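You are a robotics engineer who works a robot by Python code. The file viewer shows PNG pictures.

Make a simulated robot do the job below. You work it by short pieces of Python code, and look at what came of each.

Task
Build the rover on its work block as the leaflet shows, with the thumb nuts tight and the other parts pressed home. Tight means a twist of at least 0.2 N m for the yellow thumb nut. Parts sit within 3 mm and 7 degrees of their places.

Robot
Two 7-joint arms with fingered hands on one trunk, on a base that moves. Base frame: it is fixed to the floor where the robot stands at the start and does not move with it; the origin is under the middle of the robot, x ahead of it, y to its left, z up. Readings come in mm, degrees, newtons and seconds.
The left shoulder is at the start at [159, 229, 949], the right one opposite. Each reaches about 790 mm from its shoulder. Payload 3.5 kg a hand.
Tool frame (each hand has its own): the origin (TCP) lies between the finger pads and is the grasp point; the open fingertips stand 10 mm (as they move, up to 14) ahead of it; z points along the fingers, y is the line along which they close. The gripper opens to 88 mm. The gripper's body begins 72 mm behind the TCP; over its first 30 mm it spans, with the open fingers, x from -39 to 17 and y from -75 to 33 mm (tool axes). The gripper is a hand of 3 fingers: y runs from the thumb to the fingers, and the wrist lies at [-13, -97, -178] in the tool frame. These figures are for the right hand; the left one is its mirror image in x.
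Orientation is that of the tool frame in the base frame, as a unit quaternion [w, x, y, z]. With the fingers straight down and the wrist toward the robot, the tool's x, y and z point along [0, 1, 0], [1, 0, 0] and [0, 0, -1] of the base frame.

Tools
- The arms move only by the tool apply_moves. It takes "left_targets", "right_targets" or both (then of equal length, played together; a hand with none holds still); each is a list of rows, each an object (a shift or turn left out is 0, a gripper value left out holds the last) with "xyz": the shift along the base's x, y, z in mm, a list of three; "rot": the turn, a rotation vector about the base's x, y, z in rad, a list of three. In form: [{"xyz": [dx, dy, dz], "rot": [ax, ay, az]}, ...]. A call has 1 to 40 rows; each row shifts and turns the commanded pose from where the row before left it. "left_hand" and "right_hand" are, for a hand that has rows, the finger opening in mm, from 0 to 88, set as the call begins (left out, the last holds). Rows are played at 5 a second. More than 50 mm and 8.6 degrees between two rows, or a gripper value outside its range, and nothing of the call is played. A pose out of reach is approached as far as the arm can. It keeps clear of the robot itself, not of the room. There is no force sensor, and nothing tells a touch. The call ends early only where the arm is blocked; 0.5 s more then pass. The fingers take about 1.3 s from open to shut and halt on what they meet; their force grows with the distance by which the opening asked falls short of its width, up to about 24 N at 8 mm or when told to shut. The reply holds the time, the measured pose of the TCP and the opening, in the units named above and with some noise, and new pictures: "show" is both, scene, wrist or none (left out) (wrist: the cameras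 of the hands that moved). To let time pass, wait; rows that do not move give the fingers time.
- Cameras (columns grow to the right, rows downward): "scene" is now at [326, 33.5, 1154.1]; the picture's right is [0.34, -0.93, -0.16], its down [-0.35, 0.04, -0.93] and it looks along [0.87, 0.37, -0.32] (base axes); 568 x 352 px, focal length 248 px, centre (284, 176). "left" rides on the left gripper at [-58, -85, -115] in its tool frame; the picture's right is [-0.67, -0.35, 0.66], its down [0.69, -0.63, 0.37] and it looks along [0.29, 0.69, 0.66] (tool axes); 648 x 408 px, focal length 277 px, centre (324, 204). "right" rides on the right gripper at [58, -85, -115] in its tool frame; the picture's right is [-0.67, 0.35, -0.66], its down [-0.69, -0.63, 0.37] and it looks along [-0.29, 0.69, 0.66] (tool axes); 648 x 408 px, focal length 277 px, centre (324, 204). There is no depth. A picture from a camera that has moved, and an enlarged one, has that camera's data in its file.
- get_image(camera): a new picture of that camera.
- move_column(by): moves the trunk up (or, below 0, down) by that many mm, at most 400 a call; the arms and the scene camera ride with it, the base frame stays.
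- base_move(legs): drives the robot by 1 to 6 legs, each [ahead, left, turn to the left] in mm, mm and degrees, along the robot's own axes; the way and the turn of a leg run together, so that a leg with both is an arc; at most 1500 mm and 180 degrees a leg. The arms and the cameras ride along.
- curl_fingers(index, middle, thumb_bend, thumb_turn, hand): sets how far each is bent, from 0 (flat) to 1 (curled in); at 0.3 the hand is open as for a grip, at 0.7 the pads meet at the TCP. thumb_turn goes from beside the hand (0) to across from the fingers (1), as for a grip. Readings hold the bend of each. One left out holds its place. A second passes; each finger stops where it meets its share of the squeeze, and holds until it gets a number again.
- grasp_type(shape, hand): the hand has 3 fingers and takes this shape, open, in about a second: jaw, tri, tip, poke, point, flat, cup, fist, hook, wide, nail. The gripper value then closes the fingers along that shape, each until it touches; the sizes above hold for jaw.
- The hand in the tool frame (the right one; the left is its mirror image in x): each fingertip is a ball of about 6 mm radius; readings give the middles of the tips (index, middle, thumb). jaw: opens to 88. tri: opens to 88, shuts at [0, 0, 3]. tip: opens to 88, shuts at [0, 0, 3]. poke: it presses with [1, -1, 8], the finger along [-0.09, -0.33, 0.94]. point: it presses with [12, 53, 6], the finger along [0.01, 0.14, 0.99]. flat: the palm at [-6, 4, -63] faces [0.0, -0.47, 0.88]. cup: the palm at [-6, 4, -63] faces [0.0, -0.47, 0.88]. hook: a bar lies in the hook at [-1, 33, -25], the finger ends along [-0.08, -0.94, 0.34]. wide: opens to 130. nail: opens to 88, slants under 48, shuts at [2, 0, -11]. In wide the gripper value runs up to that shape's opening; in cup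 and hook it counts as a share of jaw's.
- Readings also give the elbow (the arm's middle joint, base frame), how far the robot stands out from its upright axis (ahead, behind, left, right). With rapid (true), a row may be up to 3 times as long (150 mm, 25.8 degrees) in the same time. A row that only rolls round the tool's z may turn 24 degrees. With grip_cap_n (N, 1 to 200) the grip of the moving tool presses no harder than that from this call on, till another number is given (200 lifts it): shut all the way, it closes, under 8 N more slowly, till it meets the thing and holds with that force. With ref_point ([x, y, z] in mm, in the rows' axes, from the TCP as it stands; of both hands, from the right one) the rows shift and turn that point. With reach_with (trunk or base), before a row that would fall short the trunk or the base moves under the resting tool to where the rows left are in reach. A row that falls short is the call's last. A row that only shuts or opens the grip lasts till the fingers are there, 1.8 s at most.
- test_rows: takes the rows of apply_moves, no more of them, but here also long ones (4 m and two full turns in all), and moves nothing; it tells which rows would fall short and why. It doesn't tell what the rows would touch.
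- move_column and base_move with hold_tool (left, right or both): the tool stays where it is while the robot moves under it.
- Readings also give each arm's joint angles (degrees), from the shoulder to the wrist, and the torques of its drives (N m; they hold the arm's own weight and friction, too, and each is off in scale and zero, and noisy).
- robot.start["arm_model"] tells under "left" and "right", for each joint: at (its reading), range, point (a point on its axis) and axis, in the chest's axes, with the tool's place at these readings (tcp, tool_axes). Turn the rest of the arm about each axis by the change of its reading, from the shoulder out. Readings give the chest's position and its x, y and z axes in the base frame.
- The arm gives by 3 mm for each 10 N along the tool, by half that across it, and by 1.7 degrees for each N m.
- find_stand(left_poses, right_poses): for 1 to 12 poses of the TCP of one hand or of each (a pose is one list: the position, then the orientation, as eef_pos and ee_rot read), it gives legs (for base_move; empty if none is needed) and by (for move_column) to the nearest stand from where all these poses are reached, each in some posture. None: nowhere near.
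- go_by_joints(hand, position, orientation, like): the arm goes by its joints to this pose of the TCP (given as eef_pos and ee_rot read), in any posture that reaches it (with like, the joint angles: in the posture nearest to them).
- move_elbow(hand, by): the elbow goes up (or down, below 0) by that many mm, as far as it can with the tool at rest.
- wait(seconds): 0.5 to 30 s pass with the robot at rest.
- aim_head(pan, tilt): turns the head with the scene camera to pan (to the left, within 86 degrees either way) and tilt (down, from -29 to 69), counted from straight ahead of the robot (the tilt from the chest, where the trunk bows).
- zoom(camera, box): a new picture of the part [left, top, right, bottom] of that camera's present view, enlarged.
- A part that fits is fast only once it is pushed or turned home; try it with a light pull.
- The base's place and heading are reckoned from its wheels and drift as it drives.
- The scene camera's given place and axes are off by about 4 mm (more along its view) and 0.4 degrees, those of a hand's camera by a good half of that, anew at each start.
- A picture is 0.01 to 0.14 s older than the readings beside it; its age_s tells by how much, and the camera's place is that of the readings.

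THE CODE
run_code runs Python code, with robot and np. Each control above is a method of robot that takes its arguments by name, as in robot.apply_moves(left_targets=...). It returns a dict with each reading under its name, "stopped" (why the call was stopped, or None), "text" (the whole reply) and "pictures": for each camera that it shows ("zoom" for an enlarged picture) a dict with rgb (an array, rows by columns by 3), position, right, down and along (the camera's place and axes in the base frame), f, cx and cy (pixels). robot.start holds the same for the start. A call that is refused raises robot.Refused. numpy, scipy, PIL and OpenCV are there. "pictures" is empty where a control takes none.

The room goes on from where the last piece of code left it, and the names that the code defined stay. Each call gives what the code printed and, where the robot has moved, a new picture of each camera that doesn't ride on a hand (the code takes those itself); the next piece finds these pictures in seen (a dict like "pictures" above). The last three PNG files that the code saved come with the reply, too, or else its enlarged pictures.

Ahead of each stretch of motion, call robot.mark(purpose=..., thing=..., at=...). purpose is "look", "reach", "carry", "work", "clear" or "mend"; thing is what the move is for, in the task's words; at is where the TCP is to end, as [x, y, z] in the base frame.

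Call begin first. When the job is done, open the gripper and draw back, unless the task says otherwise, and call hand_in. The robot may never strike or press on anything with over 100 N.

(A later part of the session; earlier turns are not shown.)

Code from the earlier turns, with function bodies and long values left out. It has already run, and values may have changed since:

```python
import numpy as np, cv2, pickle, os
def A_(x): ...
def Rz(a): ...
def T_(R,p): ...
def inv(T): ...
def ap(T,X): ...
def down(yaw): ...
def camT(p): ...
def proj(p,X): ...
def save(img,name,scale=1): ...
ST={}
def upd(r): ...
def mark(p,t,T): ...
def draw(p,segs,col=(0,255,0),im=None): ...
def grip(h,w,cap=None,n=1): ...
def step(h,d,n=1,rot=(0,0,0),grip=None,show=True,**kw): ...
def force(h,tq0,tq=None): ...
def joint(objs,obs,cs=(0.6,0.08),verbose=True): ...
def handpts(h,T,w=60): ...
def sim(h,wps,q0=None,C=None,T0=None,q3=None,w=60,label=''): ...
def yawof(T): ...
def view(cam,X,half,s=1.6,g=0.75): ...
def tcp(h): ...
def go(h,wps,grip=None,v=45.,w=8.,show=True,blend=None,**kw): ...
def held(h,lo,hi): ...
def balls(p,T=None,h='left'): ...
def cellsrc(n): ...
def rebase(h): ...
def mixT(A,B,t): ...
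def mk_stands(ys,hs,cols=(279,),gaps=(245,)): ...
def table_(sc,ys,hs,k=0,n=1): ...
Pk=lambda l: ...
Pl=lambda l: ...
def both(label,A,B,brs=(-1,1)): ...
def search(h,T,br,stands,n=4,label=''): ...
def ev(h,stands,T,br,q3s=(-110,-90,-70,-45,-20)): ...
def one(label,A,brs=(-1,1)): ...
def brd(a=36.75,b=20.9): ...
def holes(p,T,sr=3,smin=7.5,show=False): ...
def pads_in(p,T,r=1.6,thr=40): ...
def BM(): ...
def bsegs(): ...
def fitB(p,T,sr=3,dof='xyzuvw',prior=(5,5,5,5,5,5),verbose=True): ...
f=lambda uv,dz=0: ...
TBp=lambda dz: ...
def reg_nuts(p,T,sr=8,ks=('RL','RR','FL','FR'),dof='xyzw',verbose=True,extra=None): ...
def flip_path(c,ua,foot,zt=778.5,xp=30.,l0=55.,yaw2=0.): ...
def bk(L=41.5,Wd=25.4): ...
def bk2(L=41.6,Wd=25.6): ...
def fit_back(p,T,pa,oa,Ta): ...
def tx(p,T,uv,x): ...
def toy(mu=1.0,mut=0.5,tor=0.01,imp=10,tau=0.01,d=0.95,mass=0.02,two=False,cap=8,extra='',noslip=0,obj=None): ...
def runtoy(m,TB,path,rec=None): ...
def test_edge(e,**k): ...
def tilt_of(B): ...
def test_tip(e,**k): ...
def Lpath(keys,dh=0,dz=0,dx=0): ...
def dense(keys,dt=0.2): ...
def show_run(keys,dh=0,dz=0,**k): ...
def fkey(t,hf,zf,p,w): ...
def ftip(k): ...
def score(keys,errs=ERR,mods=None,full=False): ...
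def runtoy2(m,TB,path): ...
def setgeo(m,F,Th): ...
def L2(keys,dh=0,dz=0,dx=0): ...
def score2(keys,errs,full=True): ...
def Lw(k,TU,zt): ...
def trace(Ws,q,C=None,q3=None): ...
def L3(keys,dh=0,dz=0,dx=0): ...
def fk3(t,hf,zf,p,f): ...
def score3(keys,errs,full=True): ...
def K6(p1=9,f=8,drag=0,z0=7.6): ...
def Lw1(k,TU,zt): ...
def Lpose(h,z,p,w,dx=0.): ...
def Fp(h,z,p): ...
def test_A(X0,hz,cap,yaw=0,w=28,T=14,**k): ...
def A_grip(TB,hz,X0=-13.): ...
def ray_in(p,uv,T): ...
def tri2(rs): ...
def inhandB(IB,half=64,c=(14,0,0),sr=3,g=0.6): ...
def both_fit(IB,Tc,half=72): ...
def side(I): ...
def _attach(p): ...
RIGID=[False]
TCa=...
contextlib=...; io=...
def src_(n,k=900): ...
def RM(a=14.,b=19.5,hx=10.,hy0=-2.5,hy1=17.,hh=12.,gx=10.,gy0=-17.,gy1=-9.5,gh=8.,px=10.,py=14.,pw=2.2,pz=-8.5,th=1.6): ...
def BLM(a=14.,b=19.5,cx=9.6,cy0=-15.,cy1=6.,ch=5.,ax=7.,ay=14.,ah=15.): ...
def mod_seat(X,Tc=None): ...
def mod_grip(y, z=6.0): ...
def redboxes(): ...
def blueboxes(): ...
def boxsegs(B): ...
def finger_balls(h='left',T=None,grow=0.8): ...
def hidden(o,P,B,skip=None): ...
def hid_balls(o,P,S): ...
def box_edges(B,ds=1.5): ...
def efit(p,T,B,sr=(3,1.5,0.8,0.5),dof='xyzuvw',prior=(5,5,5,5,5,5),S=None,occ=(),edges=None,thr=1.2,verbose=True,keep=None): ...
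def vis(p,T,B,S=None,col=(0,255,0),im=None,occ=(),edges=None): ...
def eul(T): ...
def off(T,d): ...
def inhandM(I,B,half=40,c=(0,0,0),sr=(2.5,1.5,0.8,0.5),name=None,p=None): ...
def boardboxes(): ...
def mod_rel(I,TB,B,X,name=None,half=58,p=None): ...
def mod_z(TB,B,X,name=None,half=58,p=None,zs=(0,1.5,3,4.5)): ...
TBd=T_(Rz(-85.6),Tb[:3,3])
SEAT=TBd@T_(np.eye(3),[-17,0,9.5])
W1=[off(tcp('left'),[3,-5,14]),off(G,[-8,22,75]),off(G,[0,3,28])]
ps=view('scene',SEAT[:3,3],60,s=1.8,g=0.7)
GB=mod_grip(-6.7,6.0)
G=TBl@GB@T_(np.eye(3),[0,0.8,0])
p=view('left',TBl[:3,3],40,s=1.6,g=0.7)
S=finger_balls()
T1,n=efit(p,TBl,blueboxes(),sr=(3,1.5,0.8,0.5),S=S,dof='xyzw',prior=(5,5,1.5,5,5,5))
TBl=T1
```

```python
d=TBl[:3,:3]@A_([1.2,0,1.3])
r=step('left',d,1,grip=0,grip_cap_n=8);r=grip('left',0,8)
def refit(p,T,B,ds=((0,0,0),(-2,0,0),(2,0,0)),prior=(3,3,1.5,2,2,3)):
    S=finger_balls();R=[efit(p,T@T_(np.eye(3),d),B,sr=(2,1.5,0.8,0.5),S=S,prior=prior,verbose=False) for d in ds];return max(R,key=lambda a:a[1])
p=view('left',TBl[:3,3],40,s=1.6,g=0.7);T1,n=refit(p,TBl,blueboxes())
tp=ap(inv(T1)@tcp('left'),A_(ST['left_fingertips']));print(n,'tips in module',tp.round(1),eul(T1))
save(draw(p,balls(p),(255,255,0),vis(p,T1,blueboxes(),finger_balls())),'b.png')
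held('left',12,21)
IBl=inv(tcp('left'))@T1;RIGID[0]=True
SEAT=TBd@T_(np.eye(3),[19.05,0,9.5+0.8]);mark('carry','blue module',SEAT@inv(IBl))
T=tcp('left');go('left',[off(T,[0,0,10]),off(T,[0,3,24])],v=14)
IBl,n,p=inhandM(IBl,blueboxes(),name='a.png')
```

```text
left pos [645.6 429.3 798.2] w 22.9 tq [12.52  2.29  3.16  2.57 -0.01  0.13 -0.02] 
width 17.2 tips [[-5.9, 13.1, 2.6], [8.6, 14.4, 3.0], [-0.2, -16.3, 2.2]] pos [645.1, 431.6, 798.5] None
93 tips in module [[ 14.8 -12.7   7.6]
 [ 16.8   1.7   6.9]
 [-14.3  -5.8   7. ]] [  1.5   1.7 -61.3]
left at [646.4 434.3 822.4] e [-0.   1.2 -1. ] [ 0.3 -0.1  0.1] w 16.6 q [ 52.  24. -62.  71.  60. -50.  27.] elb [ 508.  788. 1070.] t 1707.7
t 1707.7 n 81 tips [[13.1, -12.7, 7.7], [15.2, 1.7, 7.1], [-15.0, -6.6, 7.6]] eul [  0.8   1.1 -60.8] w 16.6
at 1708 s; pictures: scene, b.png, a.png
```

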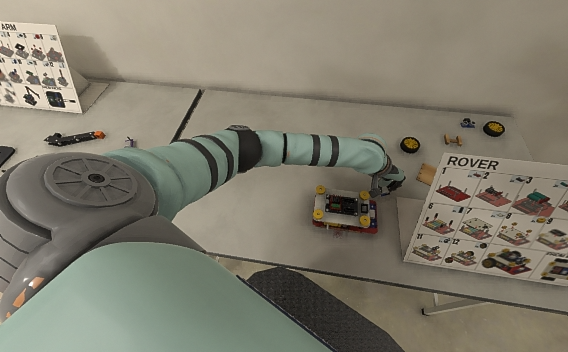

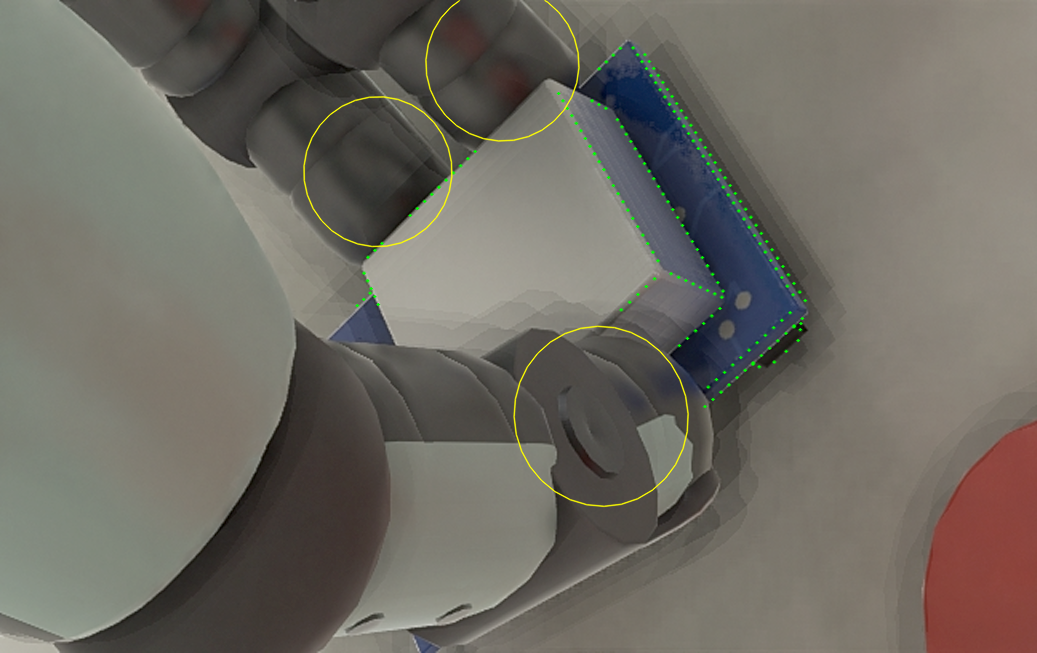

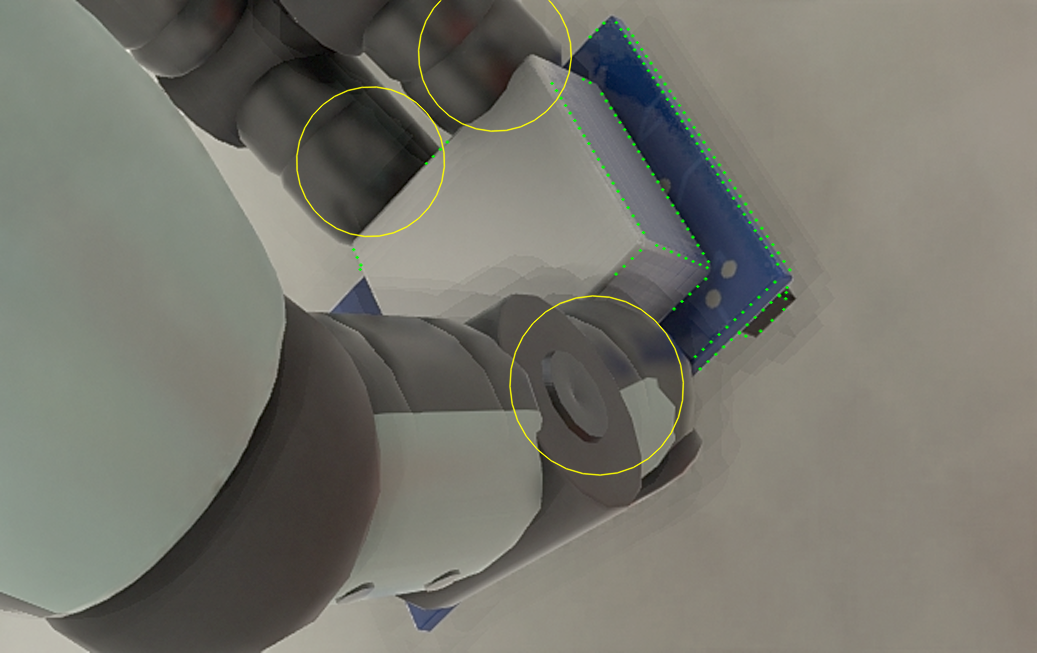

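```python
DB0=dict(a=14.,b=20.,cx=9.9,cy0=-15.7,cy1=6.05,ch=8.1)
MB_=BLM(**DB0);MB_['Uo']=[-10.3,-16.2,-9.5];MB_['Ui']=[-10.3,-11.9,-9.5];MB_['prl']=[-14,20,-1.6]
o1={'Pfr':(612,16),'Prr':(786,272),'Cfr':(531,54),'Crr':(643,240),'crr':(709,265),'Cfl':(353,241),'Uo':(795,298),'Ui':(757,337),'prl':(431,631)}
U=joint({'B':dict(T=tcp('left')@IBl,m=MB_)},[(p,{'B':o1})],cs=(.01,.01));T1=U['B'][0]
print(ap(inv(T1)@tcp('left'),A_(ST['left_fingertips'])).round(1))
T2,n=efit(p,T1,blueboxes(),sr=(0.8,0.5),S=finger_balls(grow=-1.5),prior=(1,1,1,2,2,2));print(eul(T2),ap(inv(T2)@tcp('left'),A_(ST['left_fingertips'])).round(1))
save(vis(p,T2,blueboxes(),finger_balls(grow=-1.5)),'a.png')
```

```text
B [651.15 438.05 812.88] [ -0.9    2.42 -60.63] sd [0.28 0.19 0.39 0.39 0.42 0.29] 
 rms 0.19 [('l0.Prr', 0.36), ('l0.crr', 0.28), ('l0.Cfl', 0.26)] cam dev [0.]
[[ 13.4 -12.6   7.3]
 [ 15.5   1.8   7.2]
 [-14.7  -6.4   6.7]]
 efit n 114 good 107 d [-0.15  0.06  0.21  1.07 -0.08  0.38] sd [0.31 0.16 0.36 0.38 0.4  0.23]
[  0.2   2.4 -60.3] [[ 13.5 -12.7   7.3]
 [ 15.7   1.7   7. ]
 [-14.6  -6.3   6.7]]
at 1708 s; pictures: a.png
```

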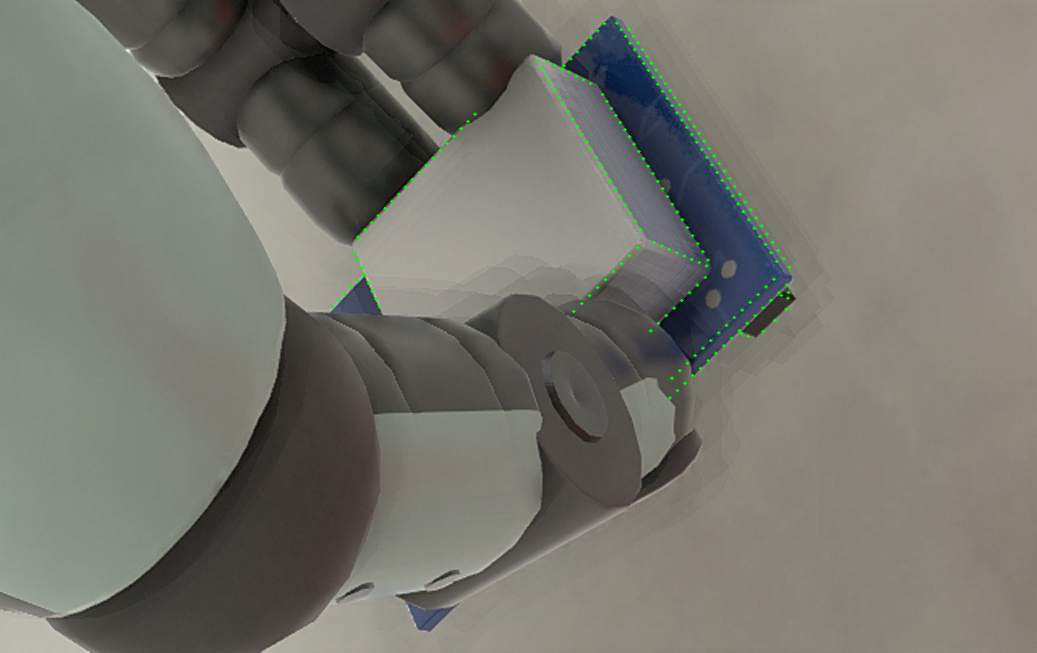

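```python
IBl=inv(tcp('left'))@T2;p0=p
r=upd(robot.wait(seconds=1.0))
p=view('left',ap(tcp('left')@IBl,[0,0,0]),40,s=1.6,g=0.7)
T3,n=efit(p,T2,blueboxes(),sr=(1.2,0.8,0.5),S=finger_balls(grow=-1.5),prior=(1,1,1,2,2,2));print(ST['t'],eul(T3),ap(inv(T3)@tcp('left'),A_(ST['left_fingertips'])).round(1),ST['left_gripper_width'])
save(vis(p,T2,blueboxes(),finger_balls(grow=-1.5)),'a.png')
```

```text
efit n 114 good 111 d [ 0.    0.01  0.01  0.12  0.04 -0.06] sd [0.32 0.15 0.37 0.37 0.4  0.23]
1708.7 [  0.3   2.4 -60.3] [[ 13.5 -12.6   7.4]
 [ 15.7   1.8   7. ]
 [-14.6  -6.3   6.7]] 16.6
at 1709 s; pictures: scene, a.png
```

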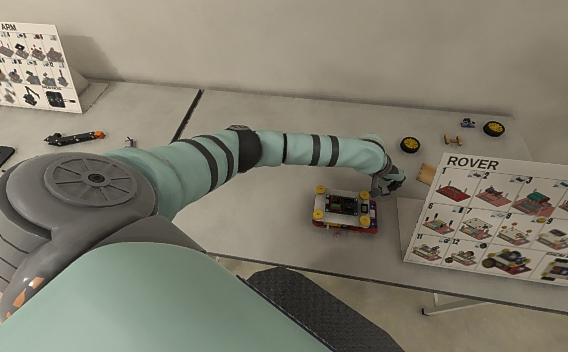

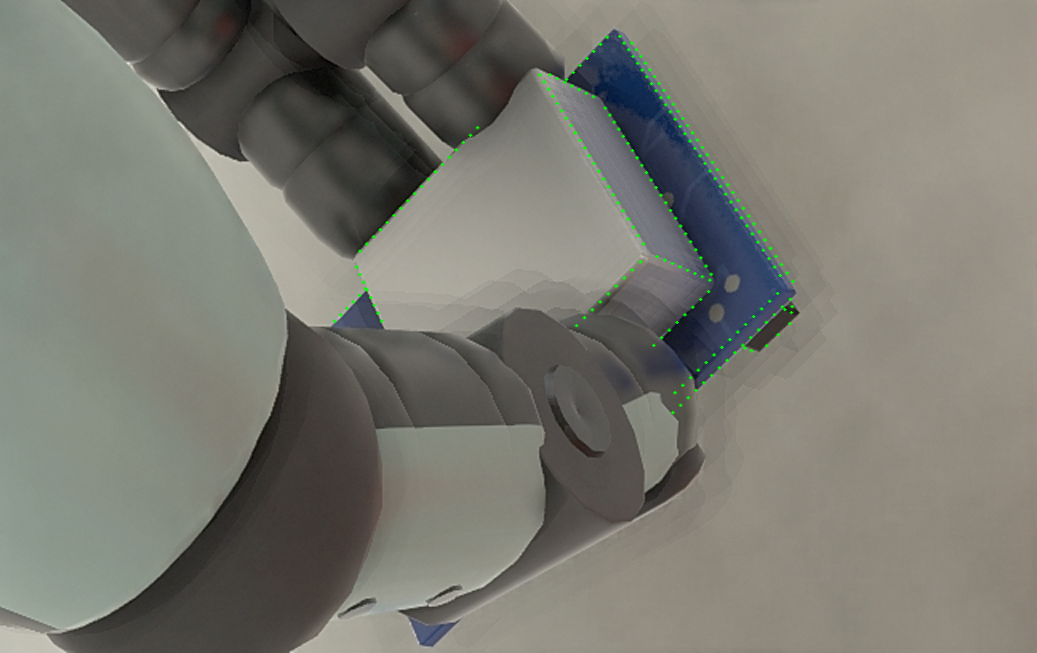

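```python
IBl=inv(tcp('left'))@T3
H=off(SEAT,[0,0,15])@inv(IBl);T=tcp('left')
go('left',[off(mixT(T,H,0.12),[0,0,38]),off(mixT(T,H,0.5),[0,0,39]),H],v=30,w=8);rebase('left')
code6='''
def mod_rel(I,TB,B,X,name=None,half=58,p=None,others=(),grow=-1.,c=(0,-8,-10),z0=9.5):
    T=tcp('left');p=view('left',ap(T@I,c),half,s=1.6,g=0.7) if p is None else p;S=finger_balls(grow=grow)
    Tm,n=max([efit(p,T@I@T_(np.eye(3),[0,0,z]),B,sr=(1.5,0.8,0.5),S=S,prior=(1,1,1,2,2,2),verbose=False) for z in (0,1.5,-1.5)],key=lambda a:a[1]);I1=inv(T)@Tm
    print('t %.1f n %d tips'%(ST['t'],n),ap(inv(I1),A_(ST['left_fingertips'])).round(1).tolist(),'w',ST['left_gripper_width']);S=finger_balls()
    Tb,oo=fitB(p,TB,sr=3,dof='xyzw',verbose=False);oc=[(Tm,B)]+[(Tb@T_(np.eye(3),[x,0,10.3]),b) for x,b in others]
    Tb2,nb=efit(p,Tb,boardboxes(),sr=(1.2,0.8,0.5),thr=0.6,S=S,occ=oc,dof='xyzw',prior=(1,1,0.6,1,1,0.6),verbose=False)
    for k,T in (('pads %d'%len(oo),Tb),('edges %d'%nb,Tb2)):
        E=inv(T@T_(np.eye(3),[X,0,z0]))@Tm;print(k,'board',T[:3,3].round(1),round(yawof(T),1),'| module vs seat',E[:3,3].round(2),eul(E),'feet',ap(E,[0,0,-9.5]).round(2)[:2])
    if name: save(vis(p,Tb2,boardboxes(),S,(0,200,255),vis(p,Tm,B,S),occ=oc),name)
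    return I1,Tb2,p
'''
open('lib25.py','a').write(code6);exec(code6)
OT=[(-17.,redboxes())]
IBl,TBd,p=mod_rel(IBl,TBd,blueboxes(),19.05,'a.png',others=OT)
```

```text
left at [550. 534. 884.] e [-0.2 -0.3 -1.5] [-0.2 -0.1  0.1] w 17.0 q [ 45.  49. -63. 108.  76. -52.   8.] elb [ 507.  920. 1101.] t 1710.7
t 1710.7 n 109 tips [[14.2, -10.7, 6.7], [15.9, 3.1, 6.4], [-14.2, -5.3, 6.4]] w 17.0
pads 9 board [552.7 553.4 851. ] -85.6 | module vs seat [-1.1   2.06 12.57] [-0.2 -0.4 -0.2] feet [-1.03  2.04]
edges 138 board [552.8 553.4 851.1] -85.9 | module vs seat [-1.08  2.06 12.51] [-0.2 -0.4  0.1] feet [-1.01  2.03]
at 1711 s; pictures: scene, a.png
```

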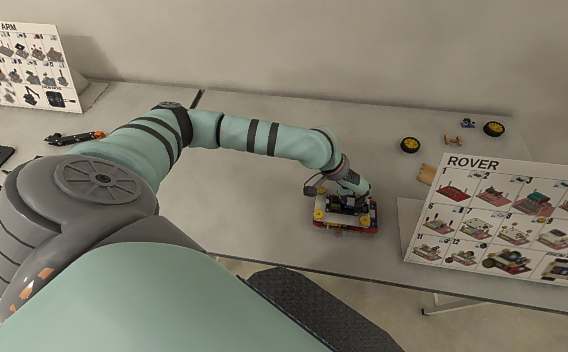

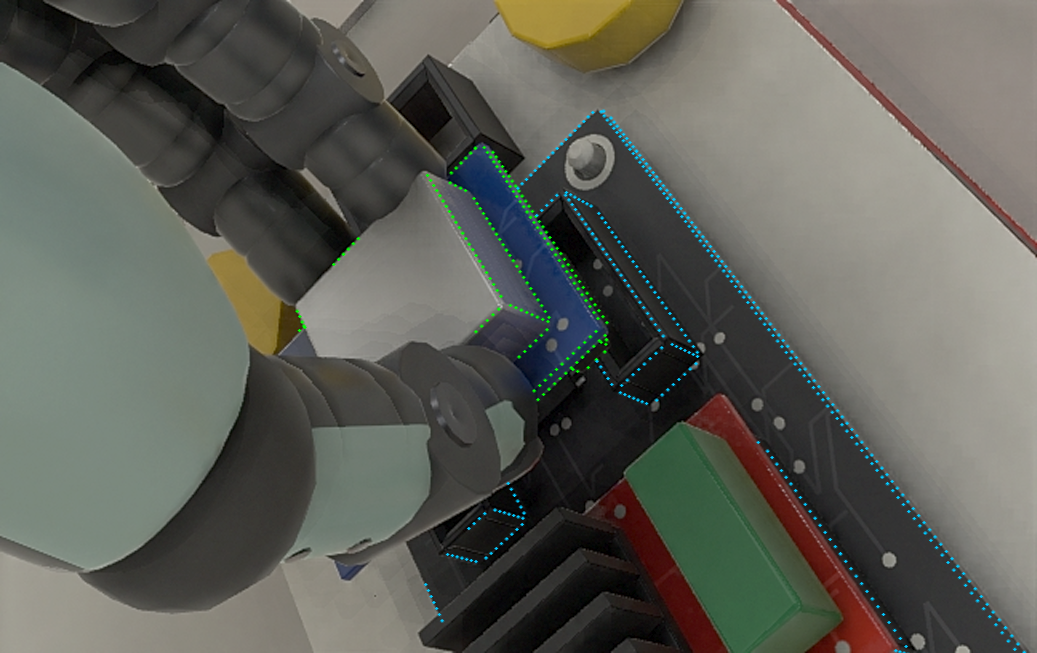

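```python
SEAT=TBd@T_(np.eye(3),[19.05,0,9.5])
go('left',[off(SEAT,[0,0,9.0])@inv(IBl)],v=3,w=2);rebase('left')
IBl,TBd,p=mod_rel(IBl,TBd,blueboxes(),19.05,'a.png',others=OT)
```

```text
left at [548.1 533.  878.7] e [-0.1 -0.8  1.6] [0.1 0.2 0. ] w 17.0 q [ 45.  48. -63. 108.  76. -52.   8.] elb [ 509.  917. 1100.] t 1711.4
t 1711.4 n 104 tips [[14.2, -10.7, 6.7], [15.9, 3.2, 6.4], [-14.1, -5.3, 6.2]] w 17.0
pads 2 board [553.  551.1 849.1] -83.0 | module vs seat [-1.28 -0.2  13.88] [ 0.1  0.2 -2.8] feet [-1.3  -0.17]
edges 144 board [553.3 551.3 849.1] -82.6 | module vs seat [-1.08 -0.67 13.91] [ 0.1  0.2 -3.2] feet [-1.1  -0.65]
at 1711 s; pictures: scene, a.png
```

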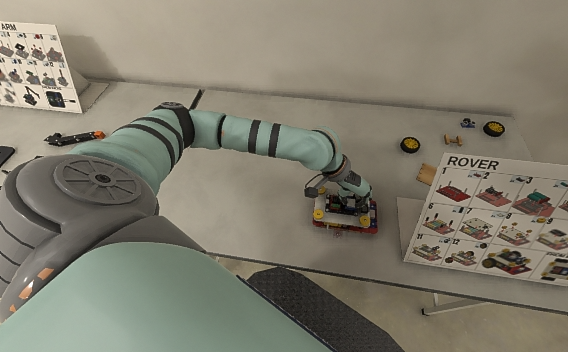

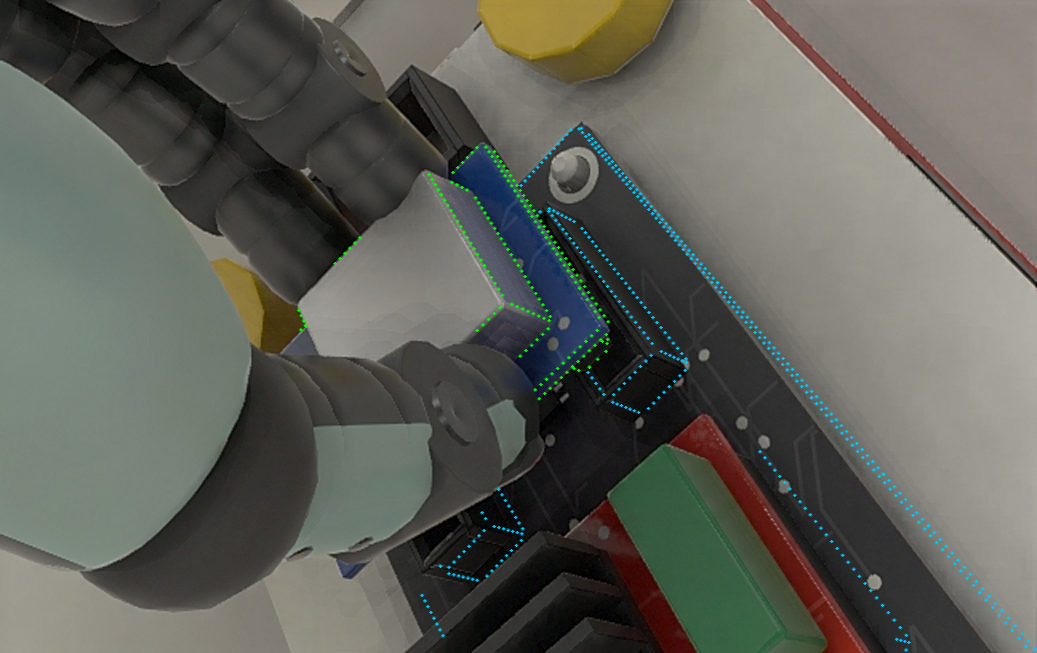

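```python
code7='''
def shiftB(B,d): return [(b[0]+d[0],b[1]+d[0],b[2]+d[1],b[3]+d[1],b[4]+d[2],b[5]+d[2]) for b in B]
def board_fit(p,TB,oc,Bx,S=None,rng=2.,dof='xyzw'):
    S=finger_balls() if S is None else S;Ce=camT(p)[:3,:3];R=[]
    for a,b in ((0,0),(1,0),(-1,0),(0,1),(0,-1),(1,1),(1,-1),(-1,1),(-1,-1)):
        R.append(efit(p,off(TB,(Ce[:,0]*a+Ce[:,1]*b)*rng),Bx,sr=(1.6,0.8),thr=1.0,S=S,occ=oc,dof=dof,prior=(2,2,2,1,1,0.5),verbose=False))
    T=max(R,key=lambda a:a[1])[0]
    return efit(p,T,Bx,sr=(0.8,0.5),thr=0.6,S=S,occ=oc,dof=dof,prior=(2,2,2,1,1,0.5),verbose=False)
def mod_rel(I,TB,B,X,name=None,half=58,p=None,Bx=None,grow=-1.,c=(0,-8,-10),z0=9.5):
    T=tcp('left');p=view('left',ap(T@I,c),half,s=1.6,g=0.7) if p is None else p;S=finger_balls(grow=grow)
    Tm,n=max([efit(p,T@I@T_(np.eye(3),[0,0,z]),B,sr=(1.5,0.8,0.5),S=S,prior=(1,1,1,2,2,2),verbose=False) for z in (0,1.5,-1.5)],key=lambda a:a[1]);I1=inv(T)@Tm
    print('t %.1f n %d tips'%(ST['t'],n),ap(inv(I1),A_(ST['left_fingertips'])).round(1).tolist(),'w',ST['left_gripper_width']);S=finger_balls()
    Tb,nb=board_fit(p,TB,[(Tm,B)],Bx,S)
    E=inv(Tb@T_(np.eye(3),[X,0,z0]))@Tm;print('edges',nb,'board',Tb[:3,3].round(1),round(yawof(Tb),1),'| module vs seat',E[:3,3].round(2),eul(E),'feet',ap(E,[0,0,-9.5]).round(2)[:2])
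    if name: save(vis(p,Tb,Bx,S,(0,200,255),vis(p,Tm,B,S),occ=[(Tm,B)]),name)
    return I1,Tb,p
'''
open('lib25.py','a').write(code7);exec(code7)
BX=boardboxes()+shiftB(redboxes(),[-17,0,10.4])
IBl,TBd,p=mod_rel(IBl,T_(Rz(-85.7),[552.8,553.4,851.]),blueboxes(),19.05,'a.png',Bx=BX,p=p)
```

```text
t 1711.4 n 104 tips [[14.3, -10.7, 6.6], [16.0, 3.2, 6.3], [-14.1, -5.2, 6.2]] w 17.0
edges 220 board [553.6 552.5 852.2] -85.9 | module vs seat [ 0.04 -0.03 10.82] [0.1 0.2 0.1] feet [ 0.02 -0.01]
at 1711 s; pictures: a.png
```

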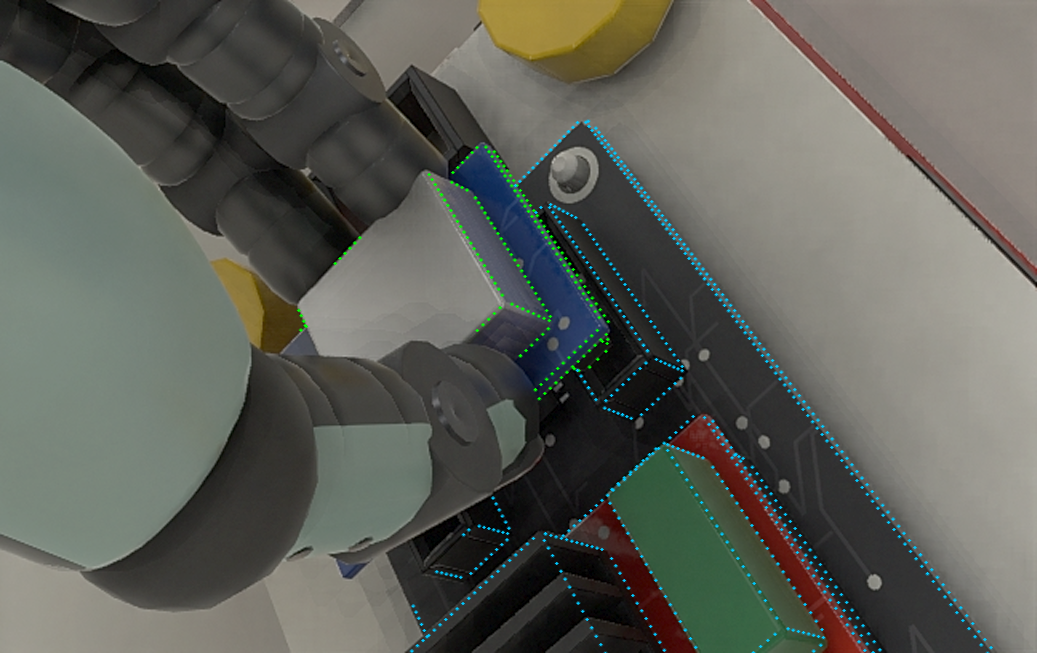

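```python
tq0=A_(ST['left_joint torques'])
step('left',[0,0,-7],3,show=False);print('F',force('left',tq0).round(1))
IBl,TBd,p=mod_rel(IBl,TBd,blueboxes(),19.05,'a.png',Bx=BX)
```

```text
F [-0.9  0.3 -1. ]
t 1712.3 n 109 tips [[14.2, -10.7, 6.6], [16.0, 3.1, 6.2], [-14.1, -5.2, 6.2]] w 17.1
edges 219 board [550.5 552.7 853.2] -85.9 | module vs seat [0.44 3.12 2.87] [0.5 0.1 0.4] feet [0.42 3.2 ]
at 1712 s; pictures: scene, a.png
```

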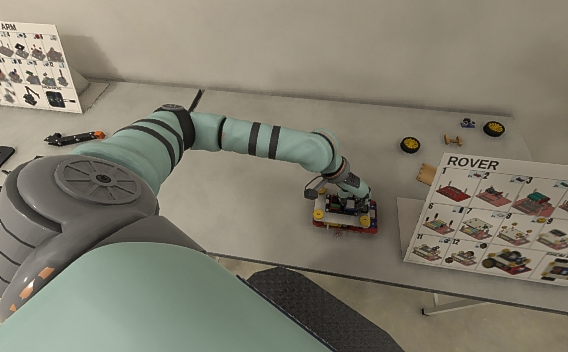

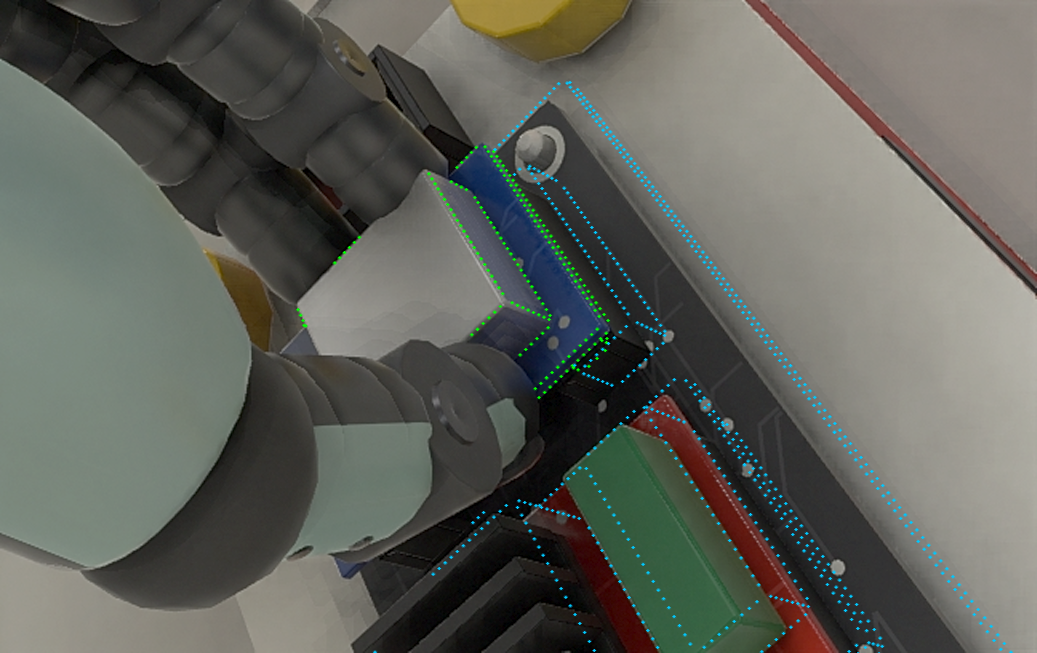

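```python
code8='''
def escore(p,T,B,S=None,occ=(),edges=None,cap=8.):
    P,D=box_edges(B) if edges is None else edges;o=camT(p)[:3,3];X=ap(T,P);v=~hidden(ap(inv(T),o),P,B)&~hid_balls(o,X,S)
    for To,Bo in occ: v&=~hidden(ap(inv(To),o),ap(inv(To),X),Bo)
    im=cv2.GaussianBlur(p['rgb'].astype('float32'),(0,0),1.2);uv=proj(p,X);H,W=im.shape[:2];v&=(uv[:,0]>8)&(uv[:,0]<W-8)&(uv[:,1]>8)&(uv[:,1]<H-8)
    uv=uv[v];t=proj(p,ap(T,P[v]+D[v]*0.5))-uv;t/=np.linalg.norm(t,axis=1)[:,None];n=np.c_[-t[:,1],t[:,0]]
    f=lambda s:cv2.remap(im,*(lambda G:(G[None,:,0],G[None,:,1]))((uv-0.5+s*n).astype('float32')),cv2.INTER_LINEAR)[0]
    return np.minimum(np.linalg.norm(f(2)-f(-2),axis=1)/4,cap).mean()
def board_fit(p,TB,oc,Bx,S=None,rng=2.,dof='xyzw'):
    S=finger_balls() if S is None else S;Ce=camT(p)[:3,:3];R=[]
    for a,b in ((0,0),(1,0),(-1,0),(0,1),(0,-1),(1,1),(1,-1),(-1,1),(-1,-1)):
        T=efit(p,off(TB,(Ce[:,0]*a+Ce[:,1]*b)*rng),Bx,sr=(1.6,0.8),thr=2.0,S=S,occ=oc,dof=dof,prior=(2,2,2,1,1,0.5),verbose=False)[0];R.append((T,escore(p,T,Bx,S,oc)))
    T=max(R,key=lambda a:a[1])[0]
    T,n=efit(p,T,Bx,sr=(0.8,0.5),thr=1.0,S=S,occ=oc,dof=dof,prior=(2,2,2,1,1,0.5),verbose=False);return T,round(float(escore(p,T,Bx,S,oc)),1)
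'''
open('lib25.py','a').write(code8);exec(code8)
IBl,TBd,p=mod_rel(IBl,T_(Rz(-85.9),[553.6,552.5,852.2]),blueboxes(),19.05,'a.png',Bx=BX,p=p)
```

```text
t 1712.3 n 105 tips [[14.2, -10.7, 6.7], [16.0, 3.1, 6.3], [-14.1, -5.2, 6.2]] w 17.1
edges 4.8 board [554.  551.6 851.3] -86.2 | module vs seat [-0.83 -0.19  4.74] [0.6 0.2 0.7] feet [-0.86 -0.09]
at 1712 s; pictures: a.png
```

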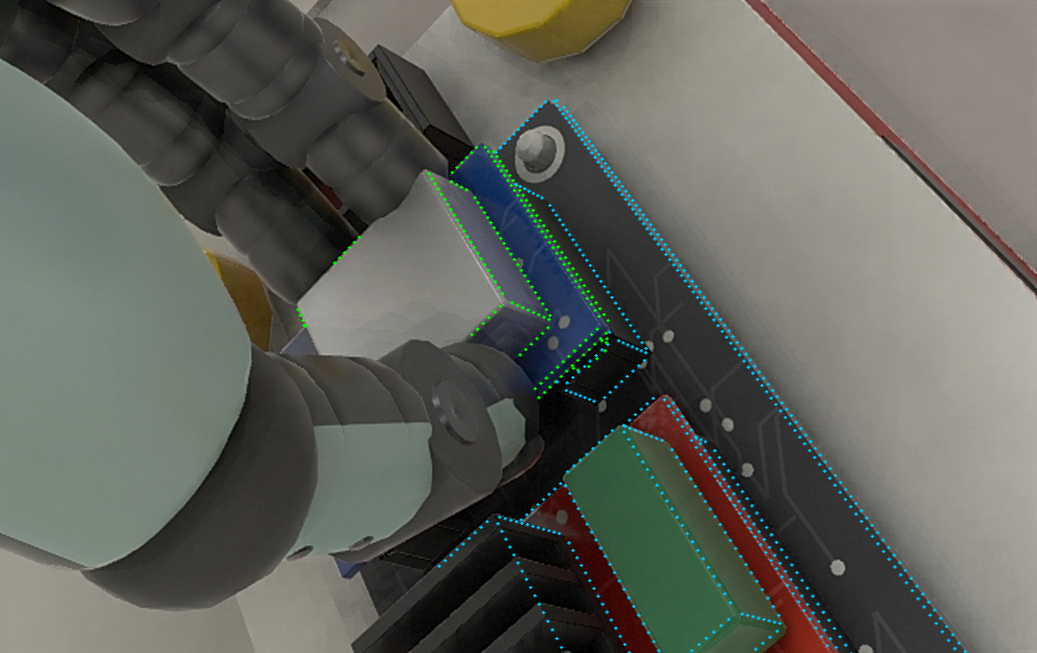

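```python
mark('work','blue module',off(tcp('left'),[0,0,-7]))
step('left',TBd[:3,:3]@A_([0.5,0,-7.5]),3,show=False);print('F',force('left',tq0).round(1))
def mod_z(TB,B,X,Bx,name=None,half=58,p=None,zs=(0,1.5,3)):
    S0=TB@T_(np.eye(3),[X,0,9.5]);p=view('left',ap(S0,[0,-8,-6]),half,s=1.6,g=0.7) if p is None else p;S=finger_balls()
    Tb,nb=board_fit(p,TB,[(S0,B)],Bx,S);S0=Tb@T_(np.eye(3),[X,0,9.5]);S=finger_balls(grow=-0.5)
    R=[efit(p,S0@T_(np.eye(3),[0,0,z]),B,sr=(1.2,0.8,0.5),S=S,prior=(.15,.15,2,1,1,1),verbose=False)[0] for z in zs];Tm=max(R,key=lambda T:escore(p,T,B,S));E=inv(S0)@Tm
    print('t %.1f board'%ST['t'],Tb[:3,3].round(1),eul(Tb),nb,'| module vs seat',E[:3,3].round(2),eul(E),'w',ST['left_gripper_width'])
    if name: save(vis(p,Tb,Bx,S,(0,200,255),vis(p,Tm,B,S),occ=[(Tm,B)]),name)
    return Tb,Tm,p
Tb,Tm,p=mod_z(TBd,blueboxes(),19.05,BX,'a.png')
```

```text
F [ -1.2  -0.3 -10.8]
t 1713.3 board [554.  551.6 847.4] [  0.    0.  -86.3] 4.8 | module vs seat [-0.08  0.05  1.26] [1.1 0.1 0. ] w 18.1
at 1713 s; pictures: scene, a.png
```

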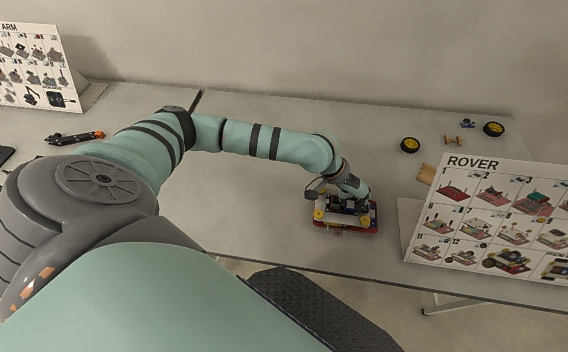

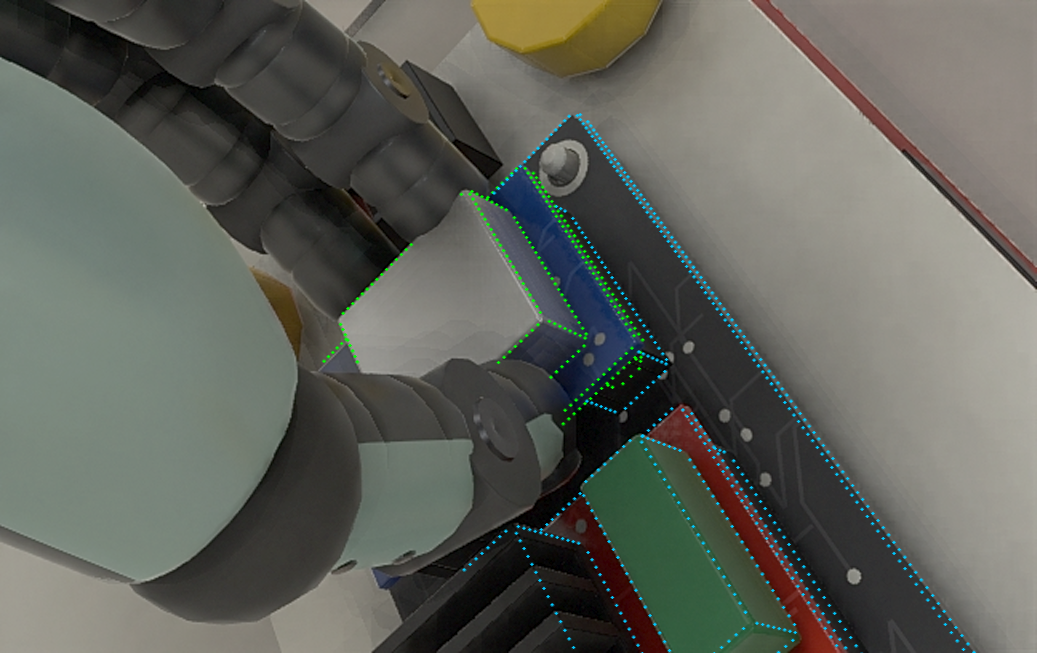

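```python
TBd=T_(Rz(-86.2),[554,551.6,851.0]);SEAT=TBd@T_(np.eye(3),[19.05,0,10.4])
step('left',[0,0,3.5],1,show=False)
step('left',TBd[:3,:3]@A_([1.3,0,0.5]),1,grip=24,show=False,grip_cap_n=200)
P0=SEAT@T_(down(0),[0.5,-5.,8.1+9.0+4])
mark('work','blue module',off(P0,[0,0,-12]))
go('left',[off(tcp('left'),[0,0,9]),P0],v=9);
Tb,Tm,p=mod_z(TBd,blueboxes(),19.05,BX,'a.png')
print('tips in module',ap(inv(Tm)@tcp('left'),A_(ST['left_fingertips'])).round(1))
```

```text
left at [550.3 531.8 882.5] e [-0.6  1.4 -1.8] [0.1 0.1 0. ] w 22.9 q [ 46.  48. -63. 109.  74. -56.  15.] elb [ 510.  913. 1104.] t 1715.3
t 1715.3 board [553.6 551.7 852. ] [  0.   0. -86.] 5.0 | module vs seat [-0.11  0.07  1.37] [ 1.1 -0.5  0.2] w 22.9
tips in module [[ 18.3 -10.   17.6]
 [ 18.8   6.1  16.3]
 [-17.3  -4.5  17.4]]
at 1715 s; pictures: scene, a.png
```

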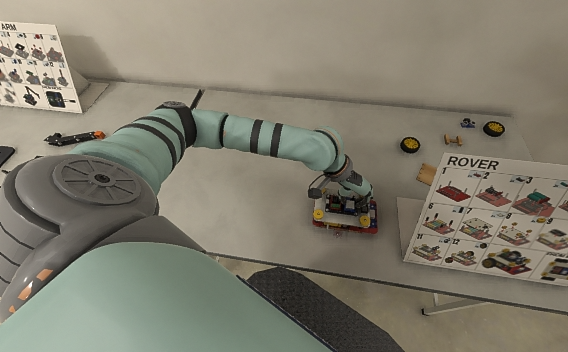

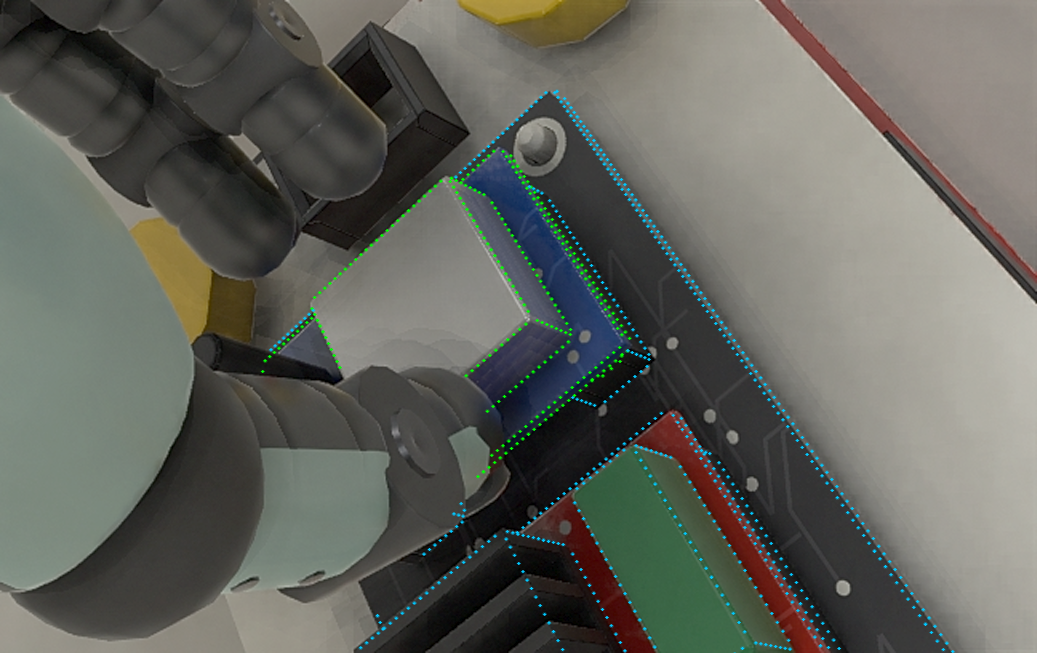

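```python
step('left',TBd[:3,:3]@A_([0,-1.5,0]),1,grip=0,show=False,grip_cap_n=20);grip('left',0,20)
step('left',[0,0,-2],1,show=False);tq0=A_(ST['left_joint torques'])
step('left',[0,0,-9],3,show=False);print('F',force('left',tq0).round(1),ST['left_eef_pos'],ST['left_fingertips'])
f=force('left',tq0)[2]
dz=float(np.clip((-25-f)/2.6,-5,0))
if dz<-0.8: step('left',[0,0,dz],1,show=False);print('F',force('left',tq0).round(1),ST['left_eef_pos'],ST['left_fingertips'])
step('left',[0,0,16-dz],3,show=False)
Tb,Tm,p=mod_z(TBd,blueboxes(),19.05,BX,'a.png')
ps=view('scene',SEAT[:3,3],60,s=1.8,g=0.7);save(ps,'b.png')
```

```text
width 0.0 tips [[-5.2, 1.5, 4.2], [9.1, 10.0, 2.8], [-0.1, -4.8, 2.4]] pos [545.9, 532.5, 880.4] None
F [ -1.8   0.1 -19.5] [547.1, 532.3, 878.0] [[-4.2, -3.6, 1.2], [9.3, 6.6, 0.8], [3.0, 2.5, 0.4]]
F [ -0.9  -2.1 -23.3] [547.1, 532.3, 878.0] [[-4.2, -3.6, 1.2], [9.3, 6.6, 0.8], [3.0, 2.5, 0.4]]
t 1719.4 board [553.5 552.7 853.5] [  0.    0.  -85.5] 4.6 | module vs seat [ 0.78  0.45 -0.28] [-0.2 -0.8 -0.7] w 0.0
at 1719 s; pictures: scene, a.png, b.png
```

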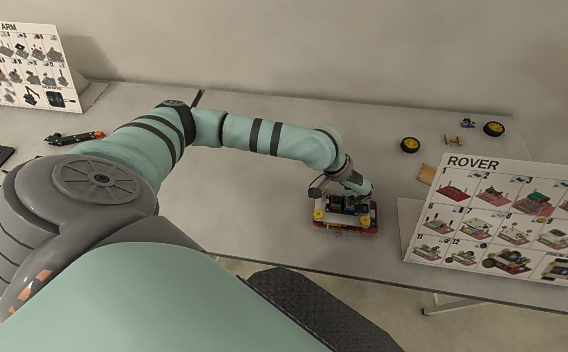

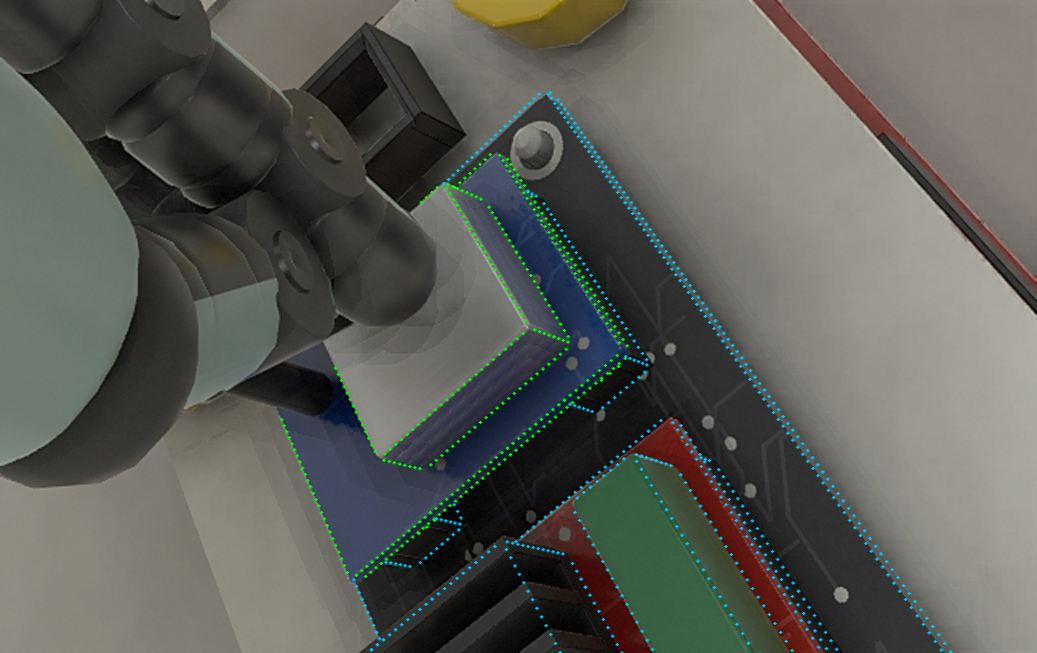

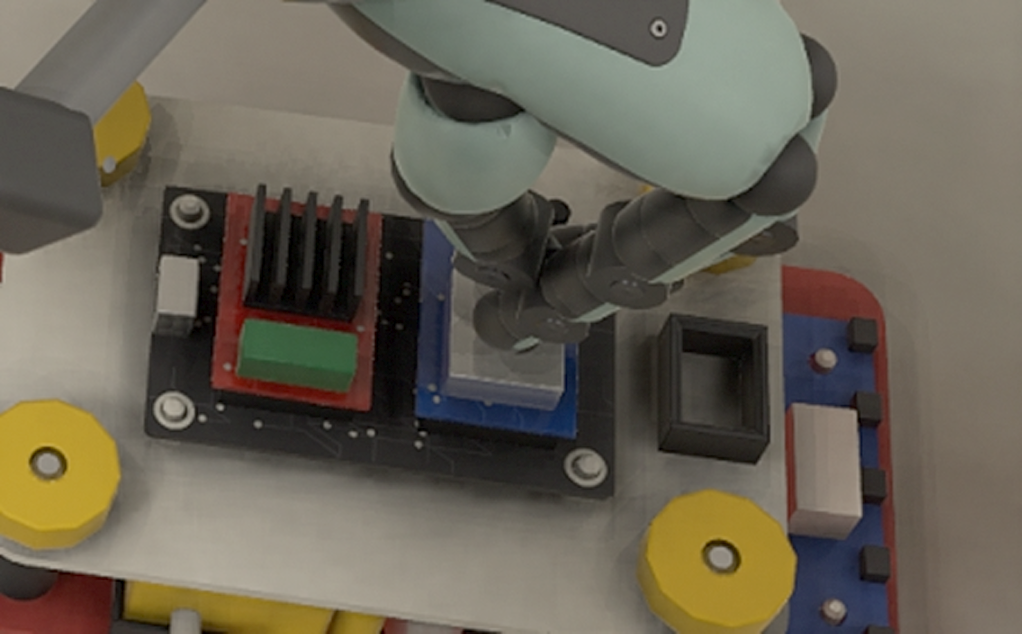

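```python
for n in ['search','Pk','Pl','bclear','bwrist','bmargin','chest_at']: src_(n,1000)
b=io.StringIO()
hits=[]
for i in range(440,612):
    b=io.StringIO()
    try:
        with contextlib.redirect_stdout(b): r_=cellsrc(i)
    except Exception as e: continue
    s=b.getvalue() or r_ or ''
    if 'Pk(' in s or 'sonar' in s.lower(): hits.append(i)
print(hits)
```

```text
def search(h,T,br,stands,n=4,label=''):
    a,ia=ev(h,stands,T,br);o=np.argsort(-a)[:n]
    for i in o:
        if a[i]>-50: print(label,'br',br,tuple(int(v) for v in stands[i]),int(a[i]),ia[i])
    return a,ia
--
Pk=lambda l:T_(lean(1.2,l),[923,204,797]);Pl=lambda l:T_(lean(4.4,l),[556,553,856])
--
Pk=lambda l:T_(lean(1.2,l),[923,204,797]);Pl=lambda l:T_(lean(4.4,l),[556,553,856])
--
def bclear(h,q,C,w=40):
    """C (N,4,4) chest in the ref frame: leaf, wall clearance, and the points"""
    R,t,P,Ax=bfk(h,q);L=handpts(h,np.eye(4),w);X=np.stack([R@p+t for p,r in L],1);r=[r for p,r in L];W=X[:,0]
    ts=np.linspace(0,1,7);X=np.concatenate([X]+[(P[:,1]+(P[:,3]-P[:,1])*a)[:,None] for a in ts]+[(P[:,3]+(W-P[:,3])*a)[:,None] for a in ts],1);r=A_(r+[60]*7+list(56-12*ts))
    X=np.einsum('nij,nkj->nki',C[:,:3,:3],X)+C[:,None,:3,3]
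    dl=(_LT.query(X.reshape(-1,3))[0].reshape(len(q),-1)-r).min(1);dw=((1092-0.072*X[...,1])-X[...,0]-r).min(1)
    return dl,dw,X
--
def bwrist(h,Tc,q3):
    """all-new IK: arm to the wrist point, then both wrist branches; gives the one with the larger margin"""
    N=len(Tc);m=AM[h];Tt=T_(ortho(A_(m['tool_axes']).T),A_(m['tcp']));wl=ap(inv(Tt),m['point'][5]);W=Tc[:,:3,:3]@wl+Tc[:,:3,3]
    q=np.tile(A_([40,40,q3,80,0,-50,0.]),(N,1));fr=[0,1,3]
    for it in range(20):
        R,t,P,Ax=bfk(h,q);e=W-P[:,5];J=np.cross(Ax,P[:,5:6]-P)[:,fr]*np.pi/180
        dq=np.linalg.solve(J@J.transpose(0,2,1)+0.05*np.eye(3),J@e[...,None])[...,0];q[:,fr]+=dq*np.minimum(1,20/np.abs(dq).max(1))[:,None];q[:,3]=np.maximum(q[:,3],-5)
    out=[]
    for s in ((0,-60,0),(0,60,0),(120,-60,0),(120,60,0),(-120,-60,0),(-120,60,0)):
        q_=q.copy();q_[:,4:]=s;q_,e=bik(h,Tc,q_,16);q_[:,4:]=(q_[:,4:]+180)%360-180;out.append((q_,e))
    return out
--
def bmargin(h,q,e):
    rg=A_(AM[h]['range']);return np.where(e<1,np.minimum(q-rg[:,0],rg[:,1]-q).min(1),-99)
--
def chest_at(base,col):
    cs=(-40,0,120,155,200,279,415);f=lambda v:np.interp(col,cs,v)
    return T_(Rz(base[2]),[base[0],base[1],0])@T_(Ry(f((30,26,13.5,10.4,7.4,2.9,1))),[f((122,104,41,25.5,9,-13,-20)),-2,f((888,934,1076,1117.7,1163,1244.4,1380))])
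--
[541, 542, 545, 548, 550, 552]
at 1719 s; pictures: none, as the robot has not moved
```

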